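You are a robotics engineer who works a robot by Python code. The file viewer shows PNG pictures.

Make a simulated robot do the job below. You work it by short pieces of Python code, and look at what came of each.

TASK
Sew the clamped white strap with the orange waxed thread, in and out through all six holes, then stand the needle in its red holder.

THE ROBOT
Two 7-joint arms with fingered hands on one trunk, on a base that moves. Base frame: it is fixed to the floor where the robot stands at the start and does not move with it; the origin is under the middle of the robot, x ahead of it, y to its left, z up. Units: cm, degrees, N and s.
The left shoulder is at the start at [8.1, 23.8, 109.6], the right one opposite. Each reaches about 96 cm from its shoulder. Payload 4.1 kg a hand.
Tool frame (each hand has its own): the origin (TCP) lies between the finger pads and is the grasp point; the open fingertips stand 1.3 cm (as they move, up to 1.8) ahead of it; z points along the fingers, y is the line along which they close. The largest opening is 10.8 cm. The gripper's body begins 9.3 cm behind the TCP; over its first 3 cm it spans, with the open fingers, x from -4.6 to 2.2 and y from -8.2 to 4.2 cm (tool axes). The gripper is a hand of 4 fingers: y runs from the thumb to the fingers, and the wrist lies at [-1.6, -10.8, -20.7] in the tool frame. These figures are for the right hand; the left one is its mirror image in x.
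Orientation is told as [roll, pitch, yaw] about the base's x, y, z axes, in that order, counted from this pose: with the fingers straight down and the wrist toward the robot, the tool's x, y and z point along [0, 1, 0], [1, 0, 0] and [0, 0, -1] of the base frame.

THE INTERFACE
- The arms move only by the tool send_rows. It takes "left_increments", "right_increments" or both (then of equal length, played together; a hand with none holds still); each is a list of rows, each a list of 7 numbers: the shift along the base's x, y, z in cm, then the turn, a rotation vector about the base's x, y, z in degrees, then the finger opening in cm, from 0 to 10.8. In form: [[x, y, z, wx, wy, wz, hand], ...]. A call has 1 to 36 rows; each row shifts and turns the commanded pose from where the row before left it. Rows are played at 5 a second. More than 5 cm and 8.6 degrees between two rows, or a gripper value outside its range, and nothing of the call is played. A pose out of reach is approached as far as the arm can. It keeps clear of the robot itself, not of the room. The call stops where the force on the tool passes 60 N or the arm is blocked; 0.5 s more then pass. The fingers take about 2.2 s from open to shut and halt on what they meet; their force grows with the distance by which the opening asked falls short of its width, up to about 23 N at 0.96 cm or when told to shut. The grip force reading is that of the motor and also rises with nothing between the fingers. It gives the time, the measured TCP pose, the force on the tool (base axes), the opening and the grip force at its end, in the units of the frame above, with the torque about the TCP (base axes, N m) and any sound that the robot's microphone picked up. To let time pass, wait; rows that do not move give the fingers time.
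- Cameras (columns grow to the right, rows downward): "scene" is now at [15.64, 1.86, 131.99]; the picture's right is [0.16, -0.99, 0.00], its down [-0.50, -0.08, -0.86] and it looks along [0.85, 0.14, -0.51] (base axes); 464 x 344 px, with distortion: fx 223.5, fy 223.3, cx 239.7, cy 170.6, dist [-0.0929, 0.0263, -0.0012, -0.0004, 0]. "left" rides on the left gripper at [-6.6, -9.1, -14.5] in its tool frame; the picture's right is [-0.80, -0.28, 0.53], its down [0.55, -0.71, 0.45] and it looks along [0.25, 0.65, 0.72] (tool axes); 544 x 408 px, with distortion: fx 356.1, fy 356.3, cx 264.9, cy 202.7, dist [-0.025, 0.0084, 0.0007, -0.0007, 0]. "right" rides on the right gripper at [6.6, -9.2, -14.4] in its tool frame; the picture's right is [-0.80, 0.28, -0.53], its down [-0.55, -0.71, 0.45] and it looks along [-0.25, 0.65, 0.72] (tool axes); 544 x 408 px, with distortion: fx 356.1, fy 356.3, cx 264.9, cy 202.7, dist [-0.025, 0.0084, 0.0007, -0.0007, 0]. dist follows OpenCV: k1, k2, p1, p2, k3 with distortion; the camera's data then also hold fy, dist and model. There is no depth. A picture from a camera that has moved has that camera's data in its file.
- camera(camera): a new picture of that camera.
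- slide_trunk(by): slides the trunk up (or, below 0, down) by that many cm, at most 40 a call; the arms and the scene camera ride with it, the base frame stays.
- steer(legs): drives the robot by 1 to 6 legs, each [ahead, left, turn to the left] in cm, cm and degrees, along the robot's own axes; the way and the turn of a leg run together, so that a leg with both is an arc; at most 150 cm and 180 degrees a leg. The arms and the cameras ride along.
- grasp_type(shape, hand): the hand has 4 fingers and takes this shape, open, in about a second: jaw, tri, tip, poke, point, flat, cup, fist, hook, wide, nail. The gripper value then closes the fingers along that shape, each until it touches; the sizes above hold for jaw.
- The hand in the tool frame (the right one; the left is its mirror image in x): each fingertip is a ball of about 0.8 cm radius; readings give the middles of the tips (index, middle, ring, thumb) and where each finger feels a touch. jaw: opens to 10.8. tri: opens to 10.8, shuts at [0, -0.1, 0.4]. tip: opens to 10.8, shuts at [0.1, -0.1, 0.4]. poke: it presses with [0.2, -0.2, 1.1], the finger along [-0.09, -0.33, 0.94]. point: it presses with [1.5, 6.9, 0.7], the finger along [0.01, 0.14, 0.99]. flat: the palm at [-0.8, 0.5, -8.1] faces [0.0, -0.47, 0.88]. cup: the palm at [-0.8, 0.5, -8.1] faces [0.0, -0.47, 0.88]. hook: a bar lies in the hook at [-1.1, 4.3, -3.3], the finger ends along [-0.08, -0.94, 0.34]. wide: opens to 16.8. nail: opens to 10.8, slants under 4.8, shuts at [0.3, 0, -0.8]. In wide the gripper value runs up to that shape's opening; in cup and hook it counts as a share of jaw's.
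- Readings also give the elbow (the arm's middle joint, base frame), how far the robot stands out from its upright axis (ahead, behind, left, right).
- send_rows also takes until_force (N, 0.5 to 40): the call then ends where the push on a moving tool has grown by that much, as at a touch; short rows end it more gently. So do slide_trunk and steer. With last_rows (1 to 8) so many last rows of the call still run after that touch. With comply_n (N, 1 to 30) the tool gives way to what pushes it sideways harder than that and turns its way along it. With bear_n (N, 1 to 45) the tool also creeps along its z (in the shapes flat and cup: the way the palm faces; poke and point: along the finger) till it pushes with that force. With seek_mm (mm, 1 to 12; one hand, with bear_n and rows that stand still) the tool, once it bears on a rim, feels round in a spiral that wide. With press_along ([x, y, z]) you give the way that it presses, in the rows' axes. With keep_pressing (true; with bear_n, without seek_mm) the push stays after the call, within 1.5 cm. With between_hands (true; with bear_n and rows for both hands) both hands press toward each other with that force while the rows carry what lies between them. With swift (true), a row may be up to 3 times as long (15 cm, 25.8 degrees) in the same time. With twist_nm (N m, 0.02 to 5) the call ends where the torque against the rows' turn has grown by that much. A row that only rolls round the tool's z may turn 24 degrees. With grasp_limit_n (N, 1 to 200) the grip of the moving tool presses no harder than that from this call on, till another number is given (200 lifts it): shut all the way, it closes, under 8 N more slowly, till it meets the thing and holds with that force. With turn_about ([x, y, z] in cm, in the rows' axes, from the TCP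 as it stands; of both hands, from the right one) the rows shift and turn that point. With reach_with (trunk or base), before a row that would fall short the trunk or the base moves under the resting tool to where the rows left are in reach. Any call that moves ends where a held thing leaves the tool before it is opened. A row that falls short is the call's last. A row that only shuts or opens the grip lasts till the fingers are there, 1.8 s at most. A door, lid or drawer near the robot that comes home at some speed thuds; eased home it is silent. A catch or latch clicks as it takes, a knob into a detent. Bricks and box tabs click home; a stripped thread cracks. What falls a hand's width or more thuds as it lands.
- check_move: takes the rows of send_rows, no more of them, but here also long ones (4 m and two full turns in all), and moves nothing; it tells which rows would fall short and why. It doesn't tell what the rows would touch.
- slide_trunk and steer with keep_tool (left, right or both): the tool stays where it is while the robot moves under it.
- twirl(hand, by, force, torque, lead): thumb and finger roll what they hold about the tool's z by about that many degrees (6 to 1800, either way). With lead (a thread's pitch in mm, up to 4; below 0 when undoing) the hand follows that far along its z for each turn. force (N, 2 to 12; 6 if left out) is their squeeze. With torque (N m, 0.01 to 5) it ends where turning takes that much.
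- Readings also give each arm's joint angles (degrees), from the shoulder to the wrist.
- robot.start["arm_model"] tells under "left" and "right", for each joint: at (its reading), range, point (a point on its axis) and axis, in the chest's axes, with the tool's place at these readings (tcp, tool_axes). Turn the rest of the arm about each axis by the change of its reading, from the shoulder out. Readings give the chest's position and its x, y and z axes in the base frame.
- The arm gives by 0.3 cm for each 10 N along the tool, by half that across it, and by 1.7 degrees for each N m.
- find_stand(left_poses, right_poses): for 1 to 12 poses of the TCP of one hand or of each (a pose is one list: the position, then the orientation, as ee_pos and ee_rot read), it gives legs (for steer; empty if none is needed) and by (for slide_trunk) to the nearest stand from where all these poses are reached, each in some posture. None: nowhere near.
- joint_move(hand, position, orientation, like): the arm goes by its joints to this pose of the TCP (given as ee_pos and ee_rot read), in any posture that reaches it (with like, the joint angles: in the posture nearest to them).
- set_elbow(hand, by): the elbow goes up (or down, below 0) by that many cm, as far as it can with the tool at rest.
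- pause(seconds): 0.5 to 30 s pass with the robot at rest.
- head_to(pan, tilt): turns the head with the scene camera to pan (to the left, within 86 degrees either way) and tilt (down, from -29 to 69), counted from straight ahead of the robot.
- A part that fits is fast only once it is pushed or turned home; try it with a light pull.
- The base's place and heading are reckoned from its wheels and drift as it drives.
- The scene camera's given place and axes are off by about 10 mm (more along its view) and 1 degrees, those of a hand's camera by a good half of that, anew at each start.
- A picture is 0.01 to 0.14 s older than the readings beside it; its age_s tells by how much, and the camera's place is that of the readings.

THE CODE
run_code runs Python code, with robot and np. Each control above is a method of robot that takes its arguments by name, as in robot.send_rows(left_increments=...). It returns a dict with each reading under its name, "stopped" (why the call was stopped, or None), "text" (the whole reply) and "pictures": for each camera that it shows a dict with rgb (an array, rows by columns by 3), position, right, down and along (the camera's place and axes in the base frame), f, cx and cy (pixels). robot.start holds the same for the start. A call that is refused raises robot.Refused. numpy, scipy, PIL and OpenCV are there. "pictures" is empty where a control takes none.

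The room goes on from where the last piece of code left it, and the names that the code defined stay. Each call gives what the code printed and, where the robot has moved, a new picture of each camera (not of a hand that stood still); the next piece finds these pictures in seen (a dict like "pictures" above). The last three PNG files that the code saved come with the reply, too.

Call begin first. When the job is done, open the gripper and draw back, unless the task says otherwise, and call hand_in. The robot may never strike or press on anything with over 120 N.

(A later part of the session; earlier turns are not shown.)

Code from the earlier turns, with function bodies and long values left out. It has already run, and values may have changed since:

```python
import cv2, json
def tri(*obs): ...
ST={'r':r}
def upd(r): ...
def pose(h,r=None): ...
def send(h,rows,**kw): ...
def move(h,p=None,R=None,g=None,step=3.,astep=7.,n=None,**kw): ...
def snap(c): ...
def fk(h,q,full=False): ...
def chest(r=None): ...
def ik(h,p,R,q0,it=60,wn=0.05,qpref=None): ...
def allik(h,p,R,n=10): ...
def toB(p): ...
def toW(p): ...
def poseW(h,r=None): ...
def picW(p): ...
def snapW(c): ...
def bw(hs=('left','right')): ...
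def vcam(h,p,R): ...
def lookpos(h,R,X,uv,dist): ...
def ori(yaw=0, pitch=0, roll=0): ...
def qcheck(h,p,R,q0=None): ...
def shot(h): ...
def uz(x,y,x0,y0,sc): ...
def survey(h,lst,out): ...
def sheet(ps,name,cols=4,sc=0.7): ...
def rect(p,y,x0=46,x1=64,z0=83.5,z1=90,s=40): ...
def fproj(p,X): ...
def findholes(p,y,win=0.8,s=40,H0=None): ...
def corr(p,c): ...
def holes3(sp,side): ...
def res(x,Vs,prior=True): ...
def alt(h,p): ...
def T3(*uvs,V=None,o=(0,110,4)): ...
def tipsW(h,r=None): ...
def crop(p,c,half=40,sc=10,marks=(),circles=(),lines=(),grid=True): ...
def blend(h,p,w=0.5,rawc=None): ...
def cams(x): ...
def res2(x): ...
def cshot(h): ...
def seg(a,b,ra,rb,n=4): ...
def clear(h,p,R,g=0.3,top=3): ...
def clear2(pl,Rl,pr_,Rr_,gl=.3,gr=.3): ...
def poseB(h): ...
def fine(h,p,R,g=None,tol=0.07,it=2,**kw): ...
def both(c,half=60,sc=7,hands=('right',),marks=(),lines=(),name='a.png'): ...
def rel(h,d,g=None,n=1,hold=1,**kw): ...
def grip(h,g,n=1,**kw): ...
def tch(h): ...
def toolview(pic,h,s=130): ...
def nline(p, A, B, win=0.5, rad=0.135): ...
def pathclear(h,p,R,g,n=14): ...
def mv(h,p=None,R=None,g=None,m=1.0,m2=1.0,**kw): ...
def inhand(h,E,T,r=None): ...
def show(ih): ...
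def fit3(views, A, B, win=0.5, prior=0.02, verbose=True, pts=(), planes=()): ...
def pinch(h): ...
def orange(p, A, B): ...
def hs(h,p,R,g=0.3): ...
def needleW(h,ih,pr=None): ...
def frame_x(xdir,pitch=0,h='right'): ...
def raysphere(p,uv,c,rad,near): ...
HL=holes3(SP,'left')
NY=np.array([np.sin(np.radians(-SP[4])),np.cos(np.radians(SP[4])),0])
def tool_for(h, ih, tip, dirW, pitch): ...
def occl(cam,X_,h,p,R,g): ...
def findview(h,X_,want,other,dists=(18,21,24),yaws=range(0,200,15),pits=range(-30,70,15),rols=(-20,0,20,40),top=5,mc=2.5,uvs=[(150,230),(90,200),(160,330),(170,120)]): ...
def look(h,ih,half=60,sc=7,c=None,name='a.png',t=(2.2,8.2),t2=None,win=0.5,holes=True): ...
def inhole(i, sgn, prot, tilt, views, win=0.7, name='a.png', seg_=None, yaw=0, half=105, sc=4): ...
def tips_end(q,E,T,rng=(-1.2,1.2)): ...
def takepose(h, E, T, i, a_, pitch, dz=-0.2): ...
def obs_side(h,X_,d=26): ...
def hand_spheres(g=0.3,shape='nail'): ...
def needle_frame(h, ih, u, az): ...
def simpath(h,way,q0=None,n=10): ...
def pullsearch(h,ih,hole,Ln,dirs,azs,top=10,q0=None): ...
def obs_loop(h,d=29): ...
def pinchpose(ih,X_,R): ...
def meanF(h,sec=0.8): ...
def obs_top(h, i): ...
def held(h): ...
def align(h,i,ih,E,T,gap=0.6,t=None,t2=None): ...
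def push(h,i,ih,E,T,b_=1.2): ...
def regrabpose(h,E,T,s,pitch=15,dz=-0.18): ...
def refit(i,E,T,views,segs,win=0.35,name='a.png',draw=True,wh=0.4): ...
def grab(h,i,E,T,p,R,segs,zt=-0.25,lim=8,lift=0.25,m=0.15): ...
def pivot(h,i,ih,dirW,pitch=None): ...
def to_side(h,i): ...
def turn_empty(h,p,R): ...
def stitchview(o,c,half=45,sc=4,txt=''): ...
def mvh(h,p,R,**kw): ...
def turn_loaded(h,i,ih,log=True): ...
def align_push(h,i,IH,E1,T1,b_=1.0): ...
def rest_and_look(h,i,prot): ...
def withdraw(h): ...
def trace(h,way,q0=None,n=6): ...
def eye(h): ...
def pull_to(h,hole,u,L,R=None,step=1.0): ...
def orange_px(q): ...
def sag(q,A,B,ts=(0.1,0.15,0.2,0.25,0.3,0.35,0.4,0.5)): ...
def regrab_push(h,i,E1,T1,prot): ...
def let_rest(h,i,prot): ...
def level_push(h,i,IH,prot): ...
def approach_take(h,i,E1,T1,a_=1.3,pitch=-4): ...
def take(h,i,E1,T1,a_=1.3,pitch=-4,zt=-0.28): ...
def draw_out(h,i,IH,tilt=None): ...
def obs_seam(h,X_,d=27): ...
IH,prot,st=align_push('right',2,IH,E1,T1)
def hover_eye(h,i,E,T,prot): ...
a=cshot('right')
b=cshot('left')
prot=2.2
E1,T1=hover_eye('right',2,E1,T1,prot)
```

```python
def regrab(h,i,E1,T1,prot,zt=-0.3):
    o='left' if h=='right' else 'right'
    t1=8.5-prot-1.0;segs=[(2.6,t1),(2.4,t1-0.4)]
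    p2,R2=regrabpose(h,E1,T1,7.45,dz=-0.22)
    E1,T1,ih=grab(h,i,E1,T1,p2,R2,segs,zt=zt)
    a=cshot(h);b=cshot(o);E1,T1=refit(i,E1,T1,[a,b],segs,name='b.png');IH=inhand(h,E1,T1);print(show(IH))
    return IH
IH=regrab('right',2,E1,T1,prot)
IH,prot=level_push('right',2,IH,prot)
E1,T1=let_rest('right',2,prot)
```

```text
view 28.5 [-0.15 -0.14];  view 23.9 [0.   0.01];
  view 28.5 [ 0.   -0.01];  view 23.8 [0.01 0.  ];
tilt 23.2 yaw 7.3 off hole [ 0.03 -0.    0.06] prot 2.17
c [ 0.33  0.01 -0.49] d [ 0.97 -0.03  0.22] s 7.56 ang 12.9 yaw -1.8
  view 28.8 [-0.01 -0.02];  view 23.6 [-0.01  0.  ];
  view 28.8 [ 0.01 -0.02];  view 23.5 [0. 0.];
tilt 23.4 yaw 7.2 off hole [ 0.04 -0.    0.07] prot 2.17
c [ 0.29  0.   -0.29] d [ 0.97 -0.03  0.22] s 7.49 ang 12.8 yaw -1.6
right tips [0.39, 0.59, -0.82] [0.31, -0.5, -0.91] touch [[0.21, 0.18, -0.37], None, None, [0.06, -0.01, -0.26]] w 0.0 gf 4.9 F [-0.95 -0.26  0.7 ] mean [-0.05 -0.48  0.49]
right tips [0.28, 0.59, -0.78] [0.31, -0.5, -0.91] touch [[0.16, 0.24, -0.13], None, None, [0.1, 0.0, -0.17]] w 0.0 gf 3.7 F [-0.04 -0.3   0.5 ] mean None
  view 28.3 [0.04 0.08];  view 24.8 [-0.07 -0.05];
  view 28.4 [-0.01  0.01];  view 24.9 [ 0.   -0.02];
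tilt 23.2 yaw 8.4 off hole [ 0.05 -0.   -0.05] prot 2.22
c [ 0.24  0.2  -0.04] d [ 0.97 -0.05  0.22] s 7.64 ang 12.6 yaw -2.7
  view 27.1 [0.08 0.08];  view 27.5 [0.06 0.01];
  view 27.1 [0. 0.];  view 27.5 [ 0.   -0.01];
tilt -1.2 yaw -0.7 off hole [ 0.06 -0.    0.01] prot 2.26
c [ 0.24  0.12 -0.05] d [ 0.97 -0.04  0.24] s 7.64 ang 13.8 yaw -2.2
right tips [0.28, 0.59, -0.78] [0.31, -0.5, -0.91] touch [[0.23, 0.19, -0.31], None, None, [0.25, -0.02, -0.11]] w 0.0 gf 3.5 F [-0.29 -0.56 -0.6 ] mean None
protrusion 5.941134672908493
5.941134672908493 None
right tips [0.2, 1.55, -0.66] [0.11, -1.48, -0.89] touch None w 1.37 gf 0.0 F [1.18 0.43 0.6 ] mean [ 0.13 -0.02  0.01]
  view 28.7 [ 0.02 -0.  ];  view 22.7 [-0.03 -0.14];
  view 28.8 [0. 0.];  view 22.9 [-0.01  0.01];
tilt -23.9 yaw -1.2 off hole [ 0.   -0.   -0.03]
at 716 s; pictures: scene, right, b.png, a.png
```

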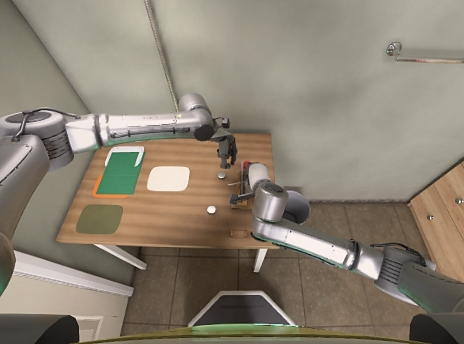

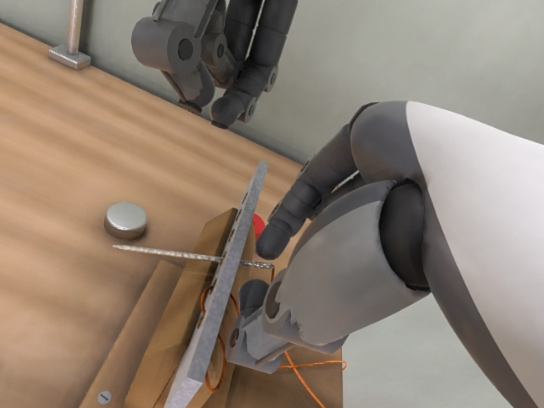

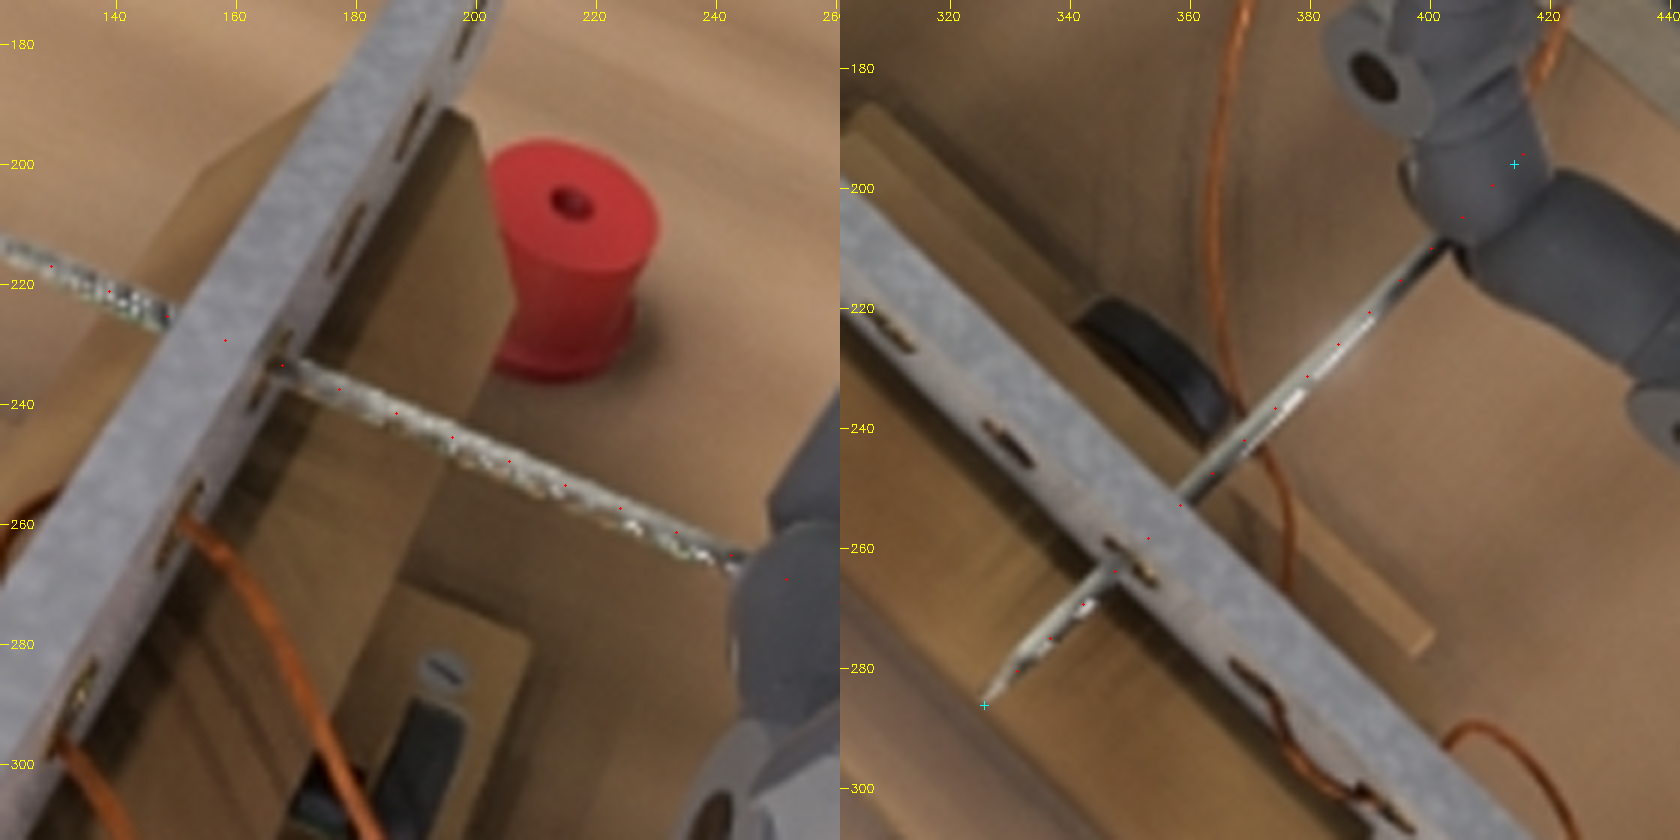

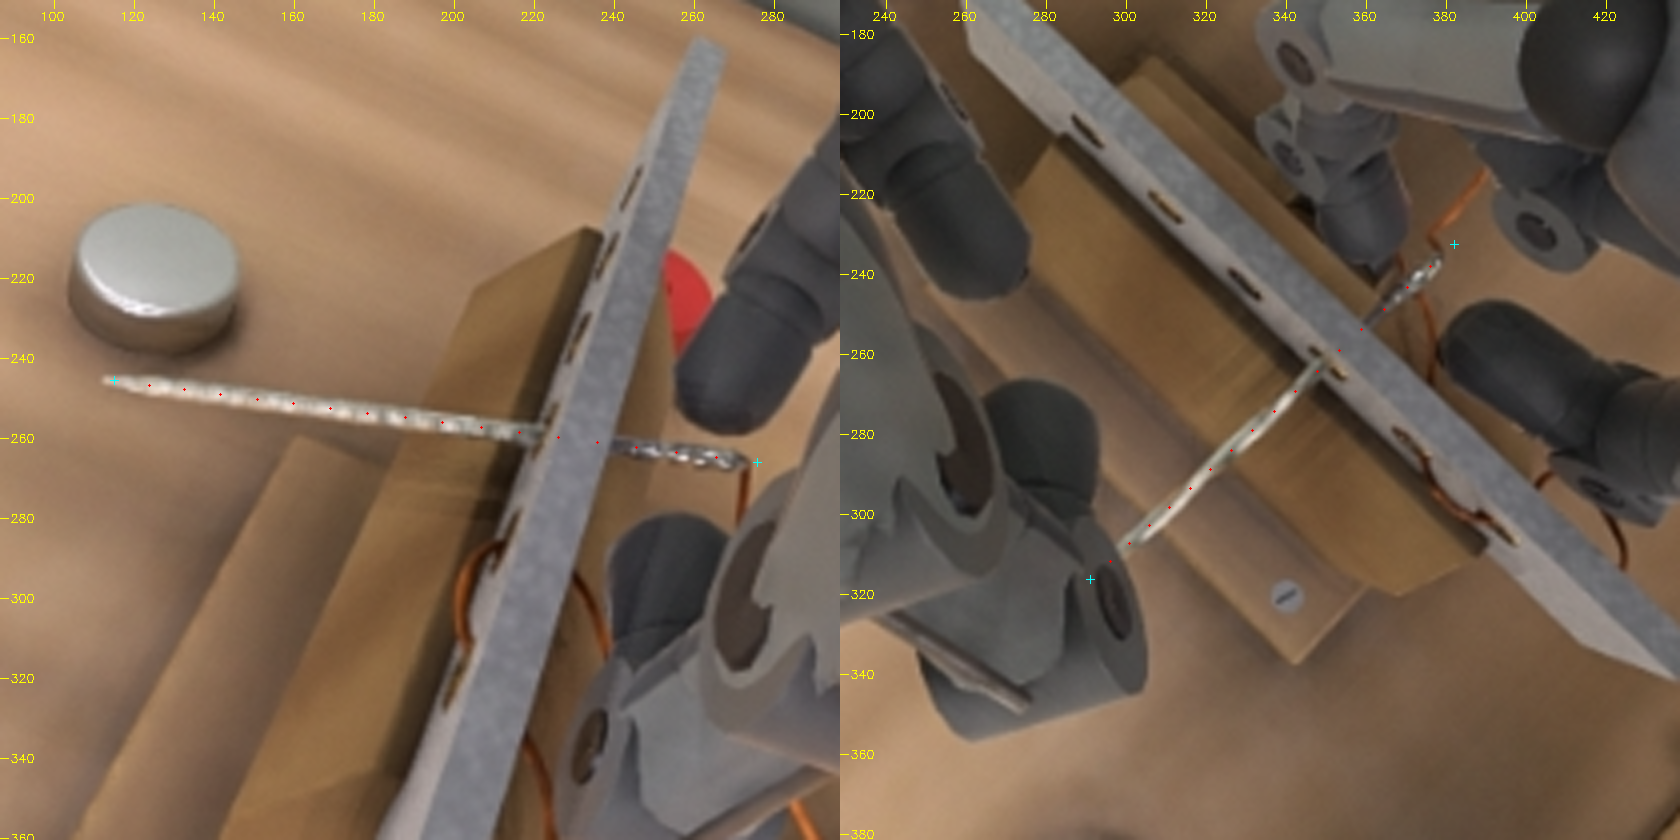

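```python
d=(T1-E1)/8.5;E1=E1+0.13*d;T1=T1+0.13*d
E1,T1=approach_take('left',2,E1,T1,1.3)
```

```text
[54.79  0.99 86.44] 4.458170991483182 [(0.26, 'strap'), (0.39, 'clampT'), (1.69, 'clamp')]
  view 29.6 [0.08 0.09];  view 20.5 [-0.07 -0.11];
  view 29.5 [0. 0.];  view 20.6 [-0.01  0.  ];
tilt -23.2 yaw -0.8 off hole [ 0.   -0.    0.03] prot 5.93
c [ 0.06 -0.02  1.73] d [-0.98 -0.02  0.18] s 4.93 ang -10.4 yaw -1.0
t 730.2 stopped: None
  left [54.64  1.37 88.58] [  12.9    2.9 -179.4] F [0.33 0.15 0.2 ] w 1.33 gf 0.1 q [63.7, 23.2, -77.0, 75.4, 105.4, -82.9, -125.5] el [ 43.74  29.11 122.29]
  right [42.53 -5.63 87.2 ] [ 25.3 -37.2 -31. ] F [-1.22 -0.02 -0.7 ] w 1.41 gf 0.0 q [-4.7, 18.7, -65.1, 95.8, -77.6, -72.7, 120.6] el [  4.67 -33.41  99.68]
  >> ["left joints allow a turn about the tool's z of: [160.0, -90.0]"]
at 730 s; pictures: scene, right, left, a.png
```

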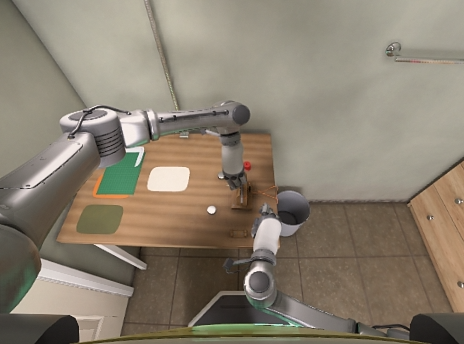

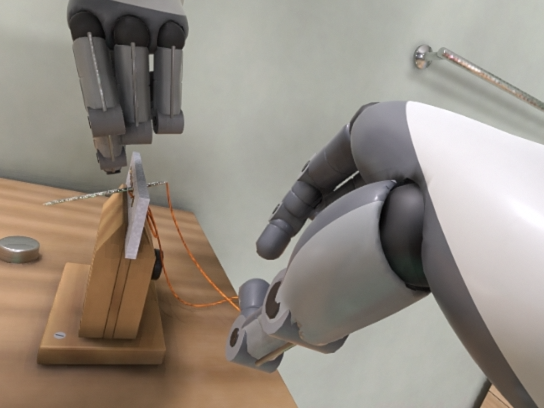

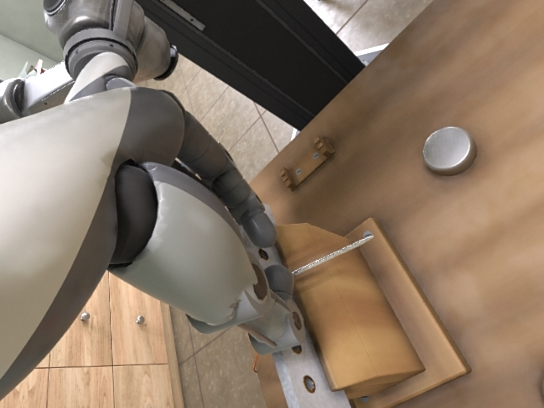

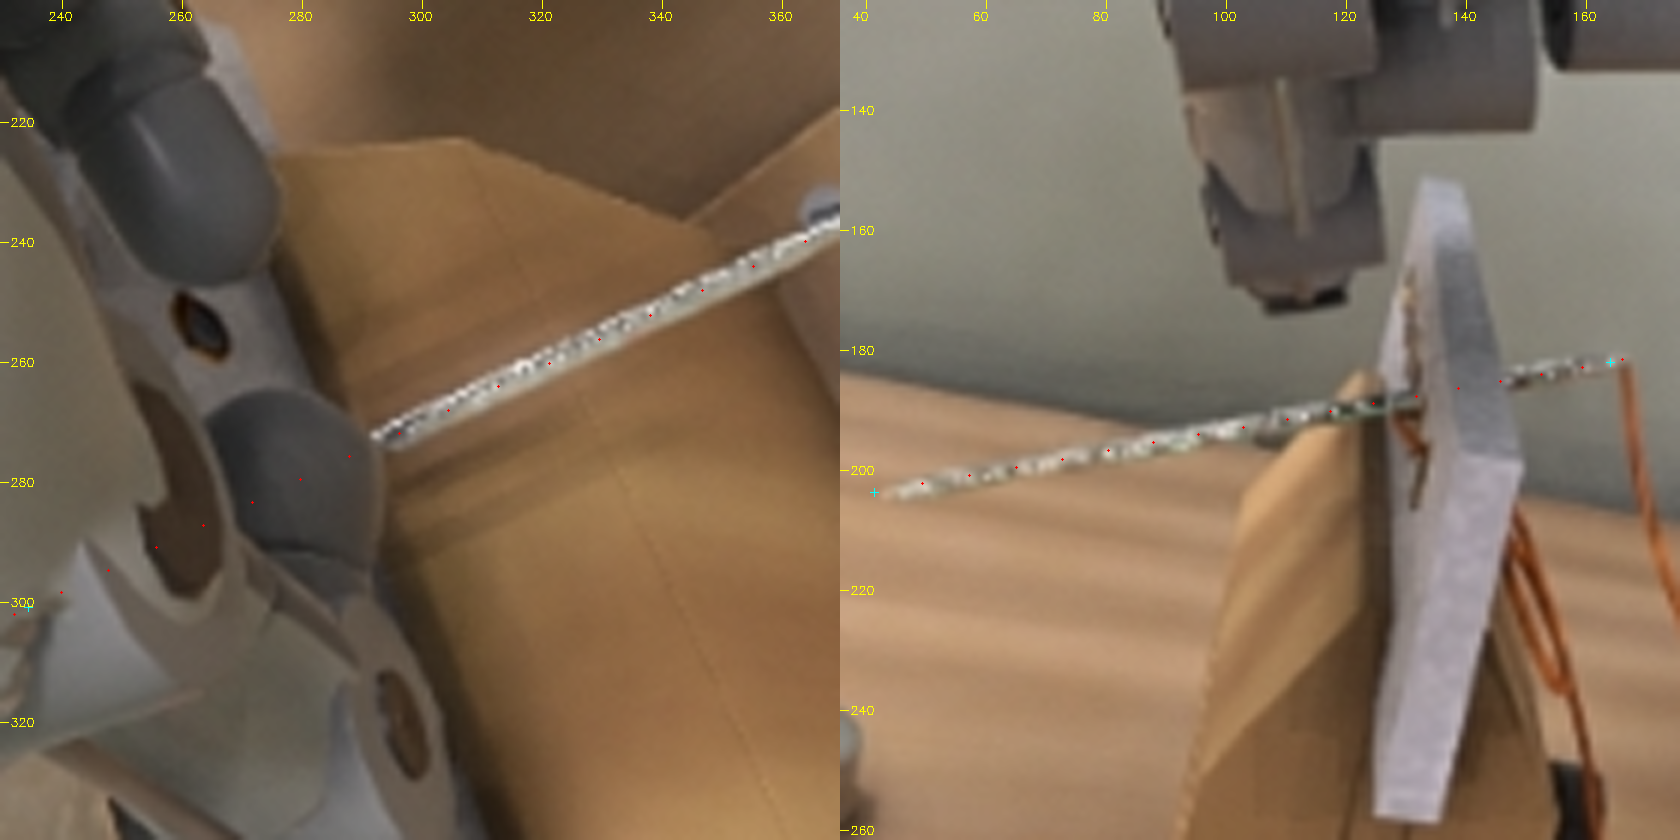

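```python
d=(T1-E1)/8.5;E1=E1-0.1*d;T1=T1-0.1*d
IH,E1,T1=take('left',2,E1,T1,1.35)
draw_out('left',2,IH,-14)
mv('right',[44,-14,93],ori(-10,30,-15),step=2.5);po,Ro=obs_loop('right',26);mv('right',po+[-1.5,0.3,0.3],Ro,step=2.5)
```

```text
view 29.8 [0.03 0.  ];  view 20.6 [0.   0.03];
  view 29.8 [0.01 0.  ];  view 20.6 [-0.01  0.  ];
tilt -23.4 yaw -0.8 off hole [-0.02  0.    0.04] prot 5.84
c [-0.31  0.11 -0.28] d [-0.98 -0.02  0.19] s 4.29 ang -11.1 yaw -1.4
left tips [-0.4, 0.49, -0.78] [-0.31, -0.65, -0.91] touch [[-0.17, 0.05, -0.27], None, None, [-0.24, 0.07, -0.13]] w 0.0 gf 6.0 F [-0.47 -0.44  0.8 ] mean [-0.29  0.    0.45]
left tips [-0.37, 0.42, -0.69] [-0.32, -0.52, -0.79] touch [[-0.19, 0.12, -0.18], None, None, [-0.08, -0.01, -0.14]] w 0.0 gf 4.0 F [ 0.82 -0.63  0.8 ] mean None
  view 29.5 [ 0.04 -0.01];  view 20.2 [-0.15 -0.24];
  view 29.6 [ 0.01 -0.01];  view 20.2 [-0.01  0.  ];
tilt -21.3 yaw -2.3 off hole [-0.04  0.    0.06] prot 5.84
c [-0.28  0.06 -0.08] d [-0.99 -0.06  0.16] s 4.28 ang -9.3 yaw -3.5
[(0.36, 'strap'), (0.69, 'strap'), (1.02, 'strap'), (1.18, 'strap'), (1.21, 'strap'), (1.46, 'strap'), (1.86, 'strap')]
left tips [-0.42, 0.6, -0.61] [-0.33, -0.48, -0.92] touch [[-0.07, 0.23, -0.24], None, None, [-0.11, -0.02, -0.23]] w 0.0 gf 3.3 F [0.02 0.81 0.  ] mean None
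at 742 s; pictures: scene, right, left, a.png
```

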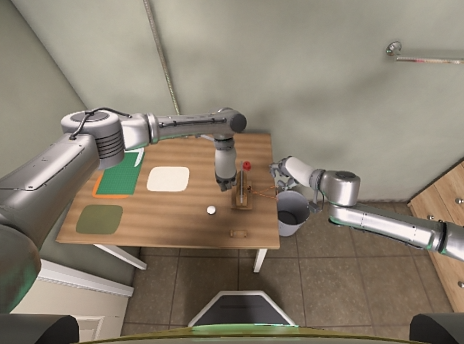

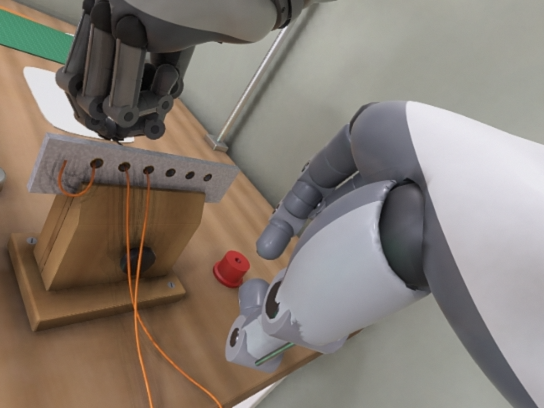

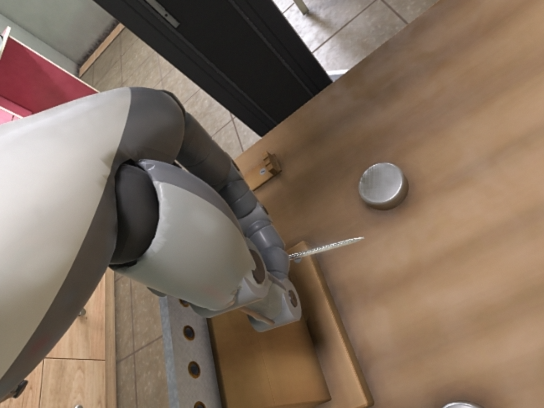

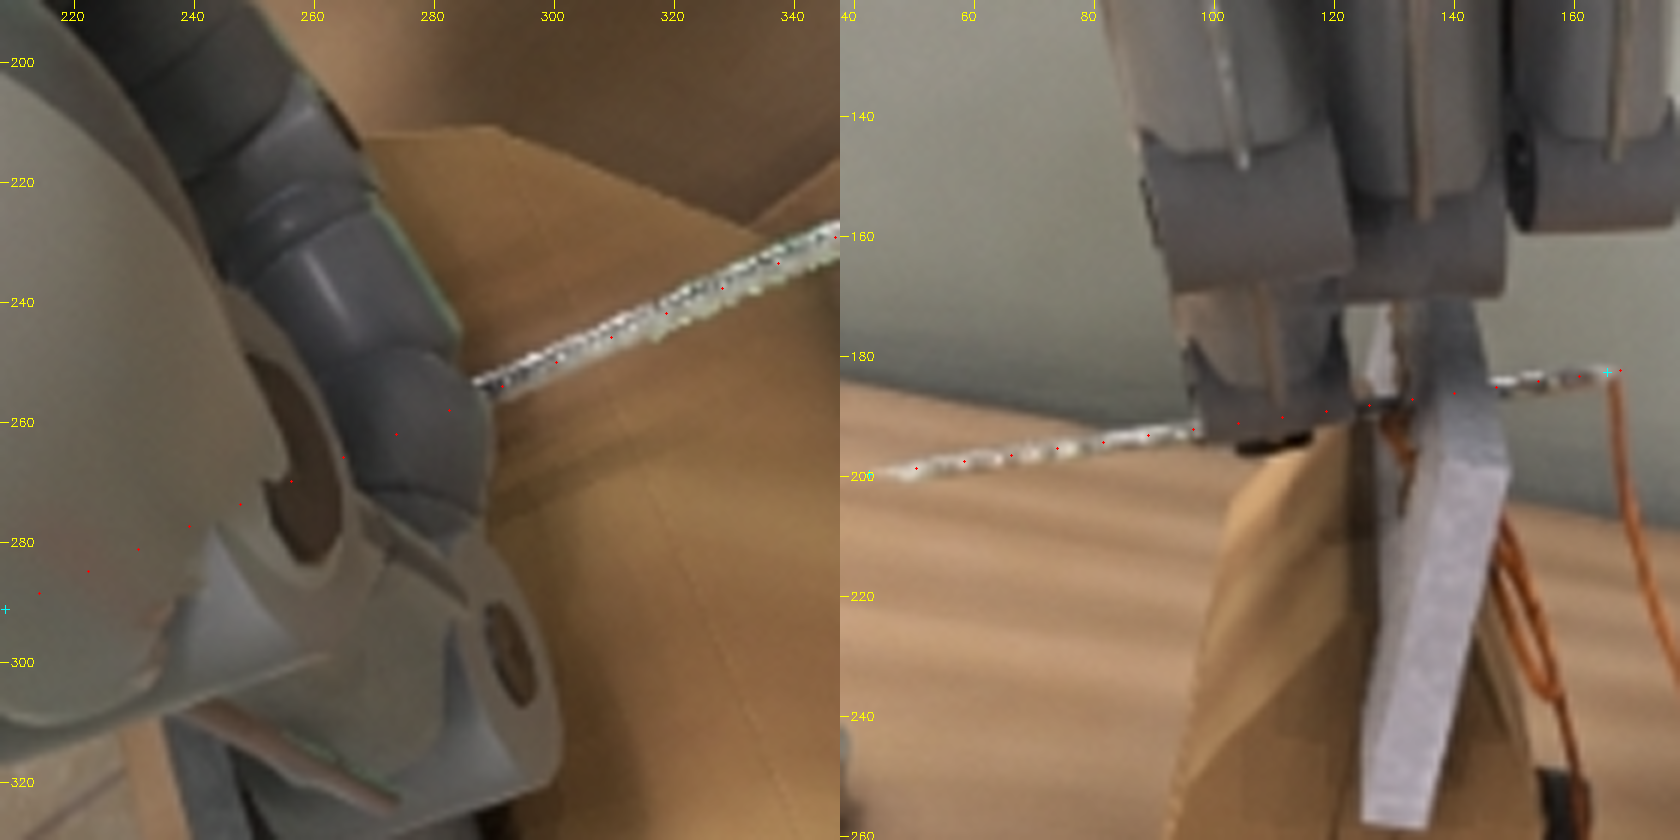

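```python
h='left'
mvh(h,[54,10,90],poseW(h)[1])
turn_loaded(h,2,IH)
ims=[];cc=np.array([53.5,-2.5,83])
ims.append(stitchview('right',cc,half=100,sc=2.7,txt='%.1f'%np.linalg.norm(eye(h)-HL[2])))
mvh(h,[59,14,104],ori(-5,30,0));ims.append(stitchview('right',cc,half=100,sc=2.7,txt='%.1f'%np.linalg.norm(eye(h)-HL[2])))
mvh(h,[63,15,113],ori(-5,42,0),step=1);ims.append(stitchview('right',cc,half=100,sc=2.7,txt='%.1f'%np.linalg.norm(eye(h)-HL[2])));tch(h);bw()
sheet(ims,'a.png',3,1)
```

```text
170 [65.1, 43.1, -80.9, 99.3, 98.7, -79.9, -104.8] 3.8
130 [62.2, 46.0, -78.2, 103.3, 95.0, -65.7, -67.0] 3.8
90 [56.2, 49.6, -77.4, 110.7, 74.0, -53.6, -19.6] 4.1
45 [40.9, 48.6, -68.9, 116.7, 38.7, -58.3, 34.3] 3.6
5 [23.2, 36.9, -61.9, 115.4, -2.0, -74.2, 71.0] 3.4
left tips [-0.44, 0.55, -0.71] [-0.26, -0.45, -0.93] touch None w 0.0 gf 4.1 F [-0.18  0.13 -0.7 ] mean None
Traceback (most recent call last):
  File "code134", line 6, in <module>
    mvh(h,[59,14,104],ori(-5,30,0));ims.append(stitchview('right',cc,half=100,sc=2.7,txt='%.1f'%np.linalg.norm(eye(h)-HL[2])))
    ~~~^^^^^^^^^^^^^^^^^^^^^^^^^^^^
  File "code92", line 3, in mvh
    kw.setdefault('step',1.5);kw.setdefault('astep',4);r=mv(h,p,R,**kw);held(h);return r
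                                                                        ~~~~^^^
  File "code81", line 5, in held
    assert ok,'needle not felt';return ok
           ^^
AssertionError: needle not felt
at 759 s; pictures: scene, left
```

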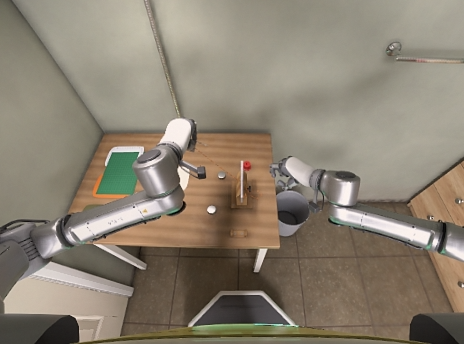

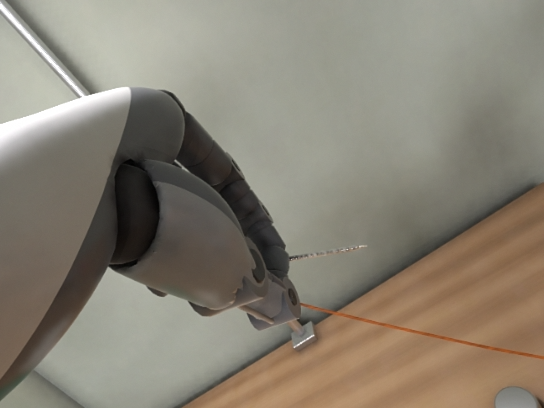

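```python
for k in range(3):
    upd(robot.pause(seconds=0.5));tch('left')
a=cshot('left');b=cshot('right');E,T=needleW('left',IH)
sheet([crop(a,fproj(a,pinch('left'))[0]+[30,0],70,6,lines=[(E,T)],marks=[T]),cv2.resize(b['rgb'],(840,840))],'a.png',2,1)
```

```text
left tips [-0.44, 0.55, -0.71] [-0.26, -0.45, -0.93] touch None w 0.0 gf 3.6 F [-0.07  0.21 -0.6 ] mean [ 0.47  0.38 -0.17]
left tips [-0.44, 0.55, -0.71] [-0.26, -0.45, -0.93] touch None w 0.0 gf 4.1 F [-0.48  0.17 -0.3 ] mean [-0.18 -0.01  0.12]
left tips [-0.44, 0.55, -0.71] [-0.26, -0.45, -0.93] touch None w 0.0 gf 3.3 F [-0.1   0.72 -0.1 ] mean [ 0.71  0.12 -0.12]
at 761 s; pictures: scene, a.png
```

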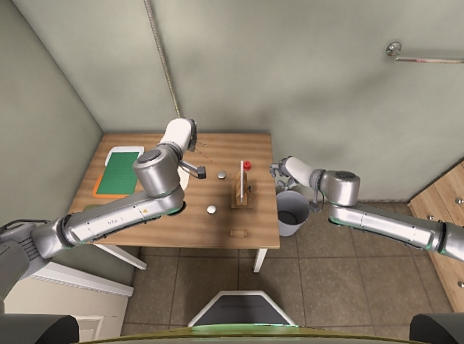

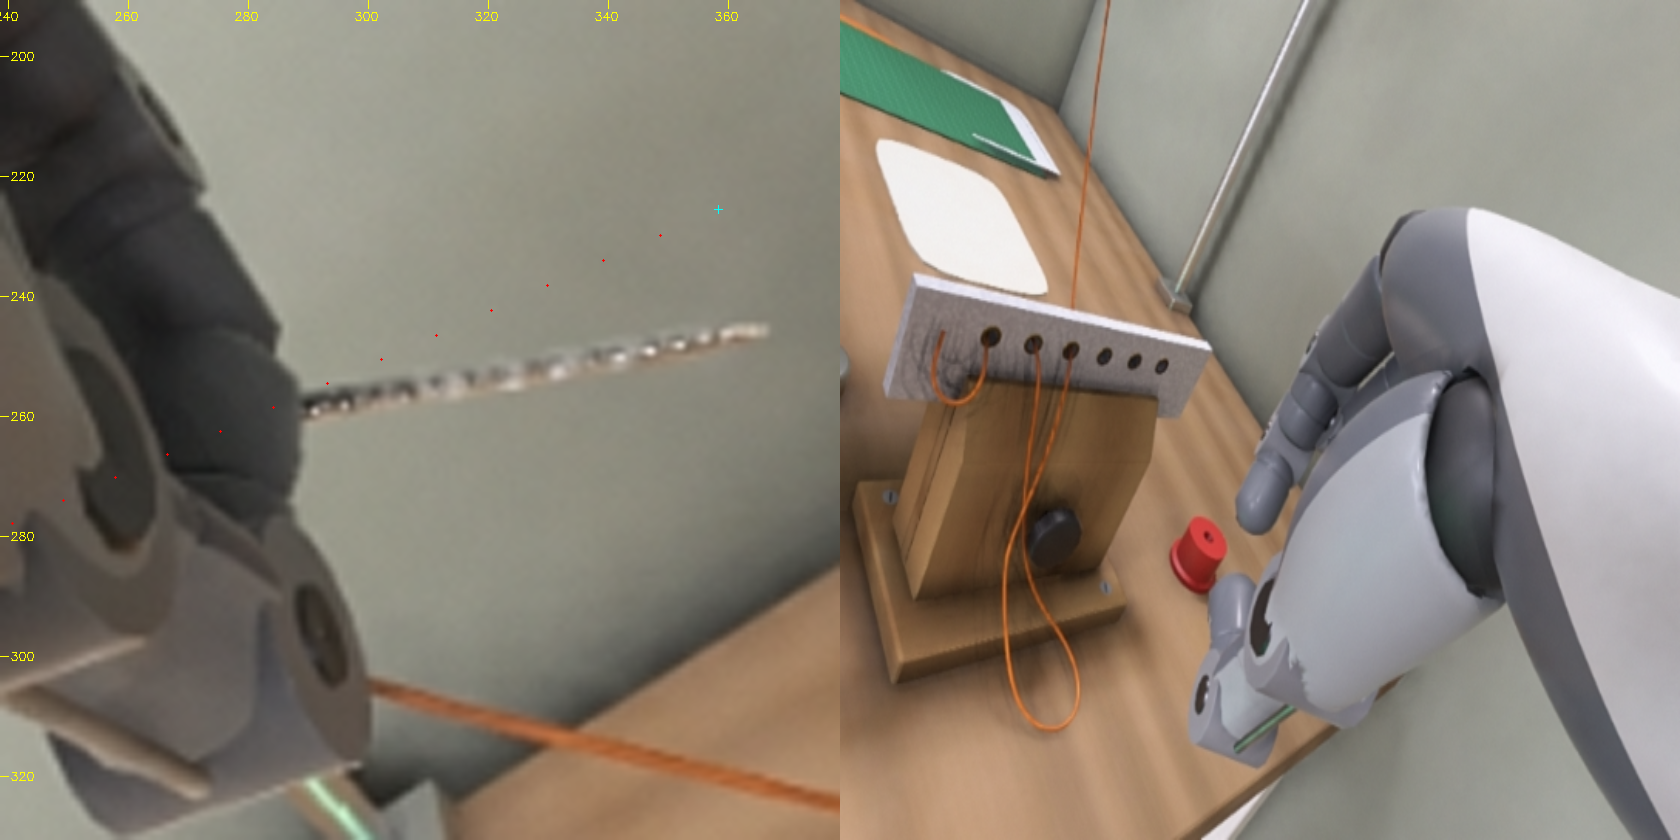

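```python
h='left'
mv(h,[57,11,95],ori(-5,24,0),step=0.8,astep=2);tch(h)
pre=tool_for(h,IH,HL[3]+NY*2.5,-NY,20)
mv(h,*pre,step=0.7,astep=2);tch(h)
po,Ro=obs_top('right',3);mv('right',po+[0,-3,1],Ro,step=2);mv('right',po,Ro,step=1.5,m=0.8)
a=cshot('left');b=cshot('right');E,T=needleW('left',IH)
sheet([crop(q,fproj(q,pinch('left'))[0]+o_,80,5,lines=[(E,T)],marks=[T]) for q,o_ in ((a,[30,0]),(b,[10,10]))],'a.png',2,1)
```

```text
left tips [-0.44, 0.55, -0.71] [-0.26, -0.45, -0.93] touch None w 0.0 gf 3.5 F [ 0.8  -0.73  0.2 ] mean None
left tips [-0.44, 0.55, -0.71] [-0.26, -0.45, -0.93] touch None w 0.0 gf 3.9 F [-0.11 -0.08 -0.1 ] mean None
at 771 s; pictures: scene, right, left, a.png
```

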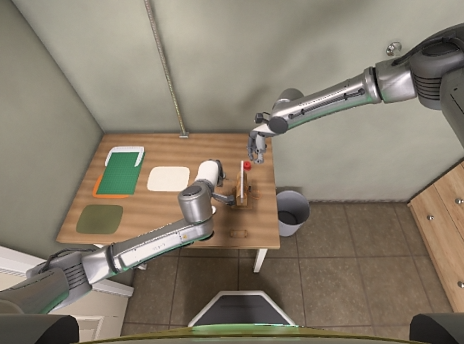

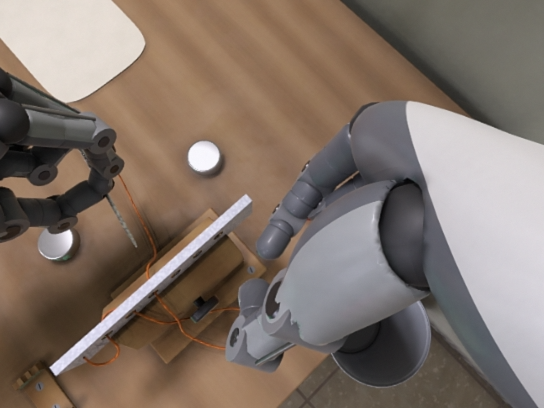

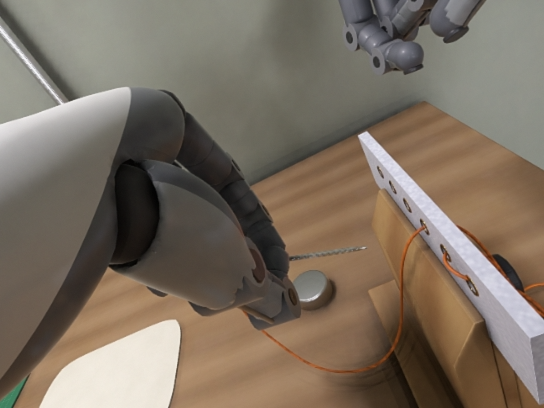

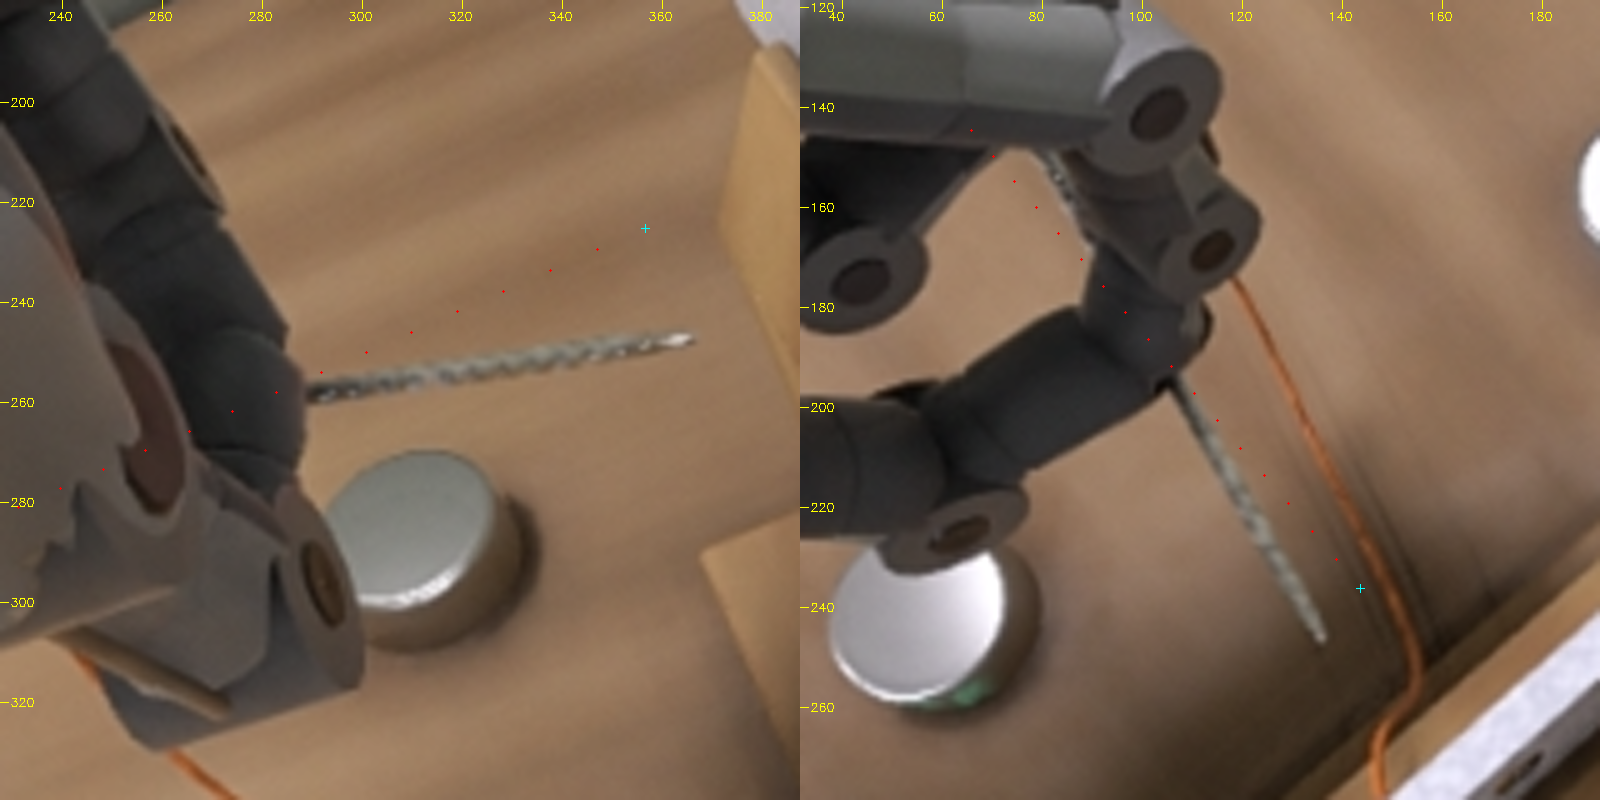

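```python
Tt=tri((a,(366.5,247)),(b,(136.5,247.3)));print(Tt)
Tt=np.array(Tt[0] if isinstance(Tt,tuple) else Tt)
pc=pinch('left');d=(Tt-pc)/np.linalg.norm(Tt-pc);IH2=inhand('left',Tt-8.5*d,Tt);print(show(IH2))
IH2,E1,T1,a,b=look('left',IH2,t=(5.4,8.1),c=pinch('left')+[0,-2,0],half=70,sc=6)
```

```text
(array([55.68,  2.55, 86.77]), [0.03, 0.03])
c [-0.28  0.03 -0.12] d [-0.92 -0.3   0.25] s 4.44 ang -15.2 yaw -17.3
  view 21.8 [0.03 0.03];  view 17.4 [0.03 0.01];
  view 21.9 [0. 0.];  view 17.4 [0. 0.];
c [-0.28  0.05 -0.12] d [-0.92 -0.3   0.25] s 4.44 ang -15.0 yaw -17.2 tip [55.7   2.54 86.79] dir [-0.21 -0.96 -0.17]
at 771 s; pictures: a.png
```

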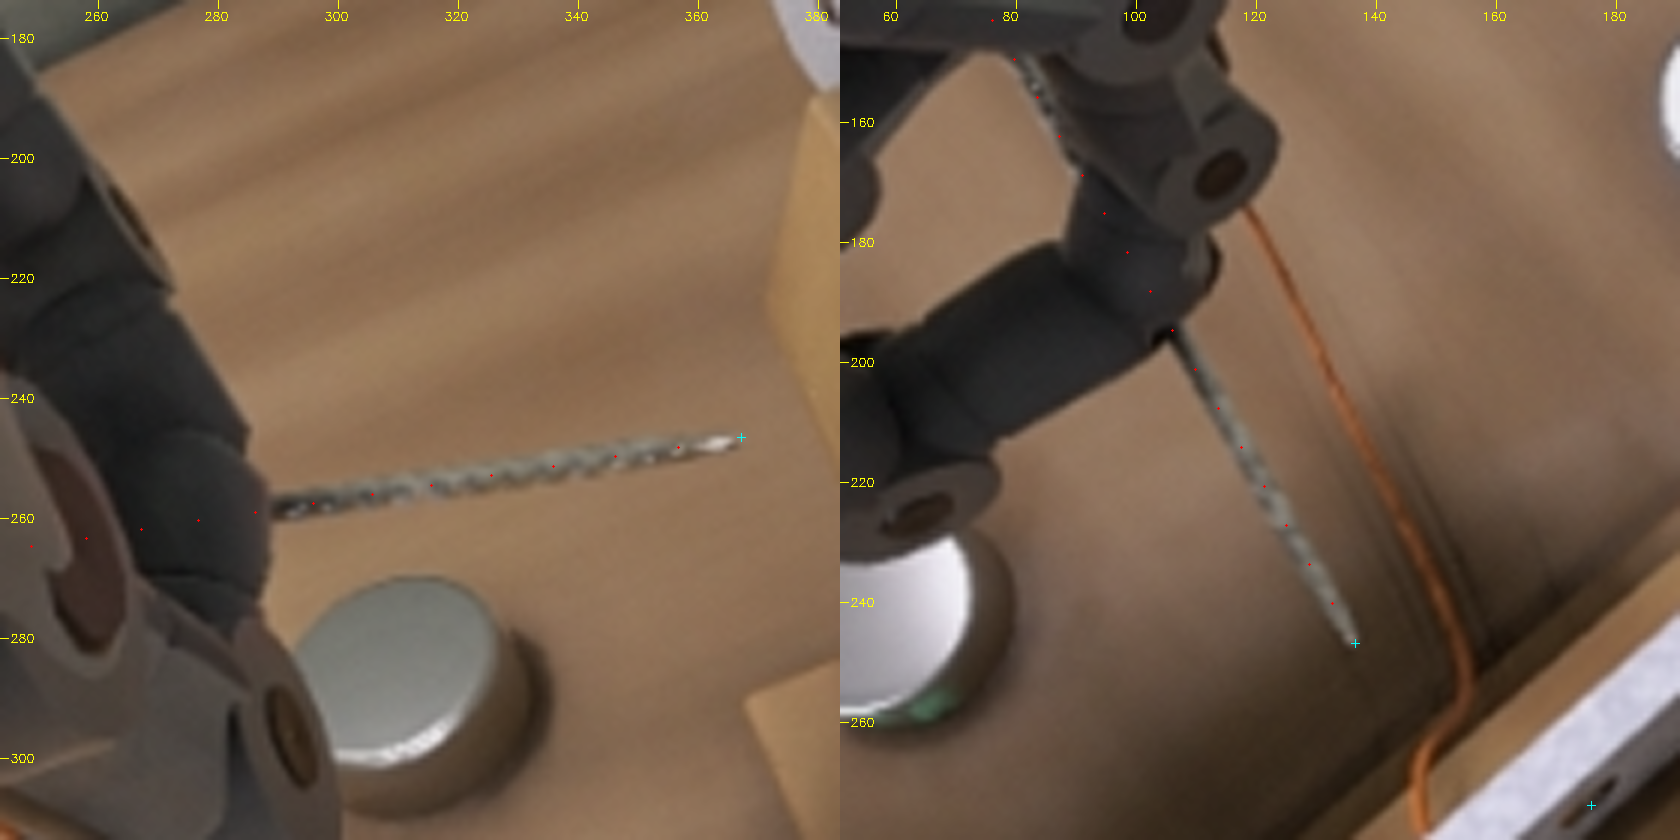

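```python
STRICT=[False]
def held(h):
    t=ST['r'].get(h+'_touch');ok=t is not None and (t[0] is not None or t[3] is not None)
    if not ok: print('no touch on',h)
    if STRICT[0]: assert ok,'needle not felt'
    return ok
IH=IH2
pre=tool_for('left',IH,HL[3]+NY*1.8,-NY,20);print(clear('left',*pre))
mv('left',*pre,step=0.5,astep=2)
IH,E1,T1,a,b=look('left',IH,t=(5.4,8.1))
for k in range(4):
    IH,E1,T1,err=align('left',3,IH,E1,T1)
    if np.hypot(err[0],err[2])<0.085: break
p,R=poseW('left');print([clear('left',p-NY*t,R,0.3,1) for t in (3.3,3.6,3.9)])
```

```text
[(3.84, 'clamp'), (4.36, 'clampT'), (4.58, 'strap')]
  view 24.0 [0.03 0.  ];  view 26.6 [0.09 0.08];
  view 24.0 [0. 0.];  view 26.6 [ 0.01 -0.01];
c [-0.29  0.09 -0.09] d [-0.92 -0.3   0.26] s 4.44 ang -15.9 yaw -17.2 tip [56.57  1.82 87.36] dir [-0.01 -1.   -0.02]
no touch on left
  view 24.4 [0.06 0.06];  view 26.4 [0.1  0.08];
  view 24.4 [ 0.01 -0.01];  view 26.4 [0.03 0.  ];
c [-0.31  0.17 -0.08] d [-0.92 -0.3   0.27] s 4.44 ang -16.2 yaw -17.2 tip [56.49  0.57 87.25] dir [-0.01 -1.   -0.02]
err [-0.02 -0.02 -0.15]
no touch on left
  view 24.7 [-0.05 -0.06];  view 24.3 [-0.11 -0.14];
  view 24.8 [0. 0.];  view 24.3 [-0.02  0.  ];
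c [-0.3   0.11 -0.11] d [-0.92 -0.31  0.25] s 4.44 ang -15.1 yaw -18.1 tip [56.48  0.55 87.5 ] dir [-0.03 -1.   -0.01]
err [-0.03 -0.05  0.1 ]
no touch on left
  view 25.6 [-0.01 -0.01];  view 26.1 [-0.01  0.01];
  view 25.6 [0. 0.];  view 26.1 [0. 0.];
c [-0.3   0.1  -0.11] d [-0.92 -0.31  0.25] s 4.44 ang -15.5 yaw -18.0 tip [56.57  0.68 87.34] dir [-0.02 -1.   -0.01]
err [ 0.06  0.08 -0.07]
no touch on left
  view 24.6 [ 0.   -0.01];  view 24.8 [-0.06 -0.05];
  view 24.7 [0. 0.];  view 24.8 [-0.02  0.  ];
c [-0.3   0.07 -0.14] d [-0.92 -0.31  0.25] s 4.44 ang -15.1 yaw -18.1 tip [56.53  0.53 87.5 ] dir [-0.03 -1.   -0.01]
err [ 0.02 -0.06  0.1 ]
[[(0.01, 'strap')], [(-0.29, 'strap')], [(-0.59, 'strap')]]
at 777 s; pictures: scene, left, a.png
```

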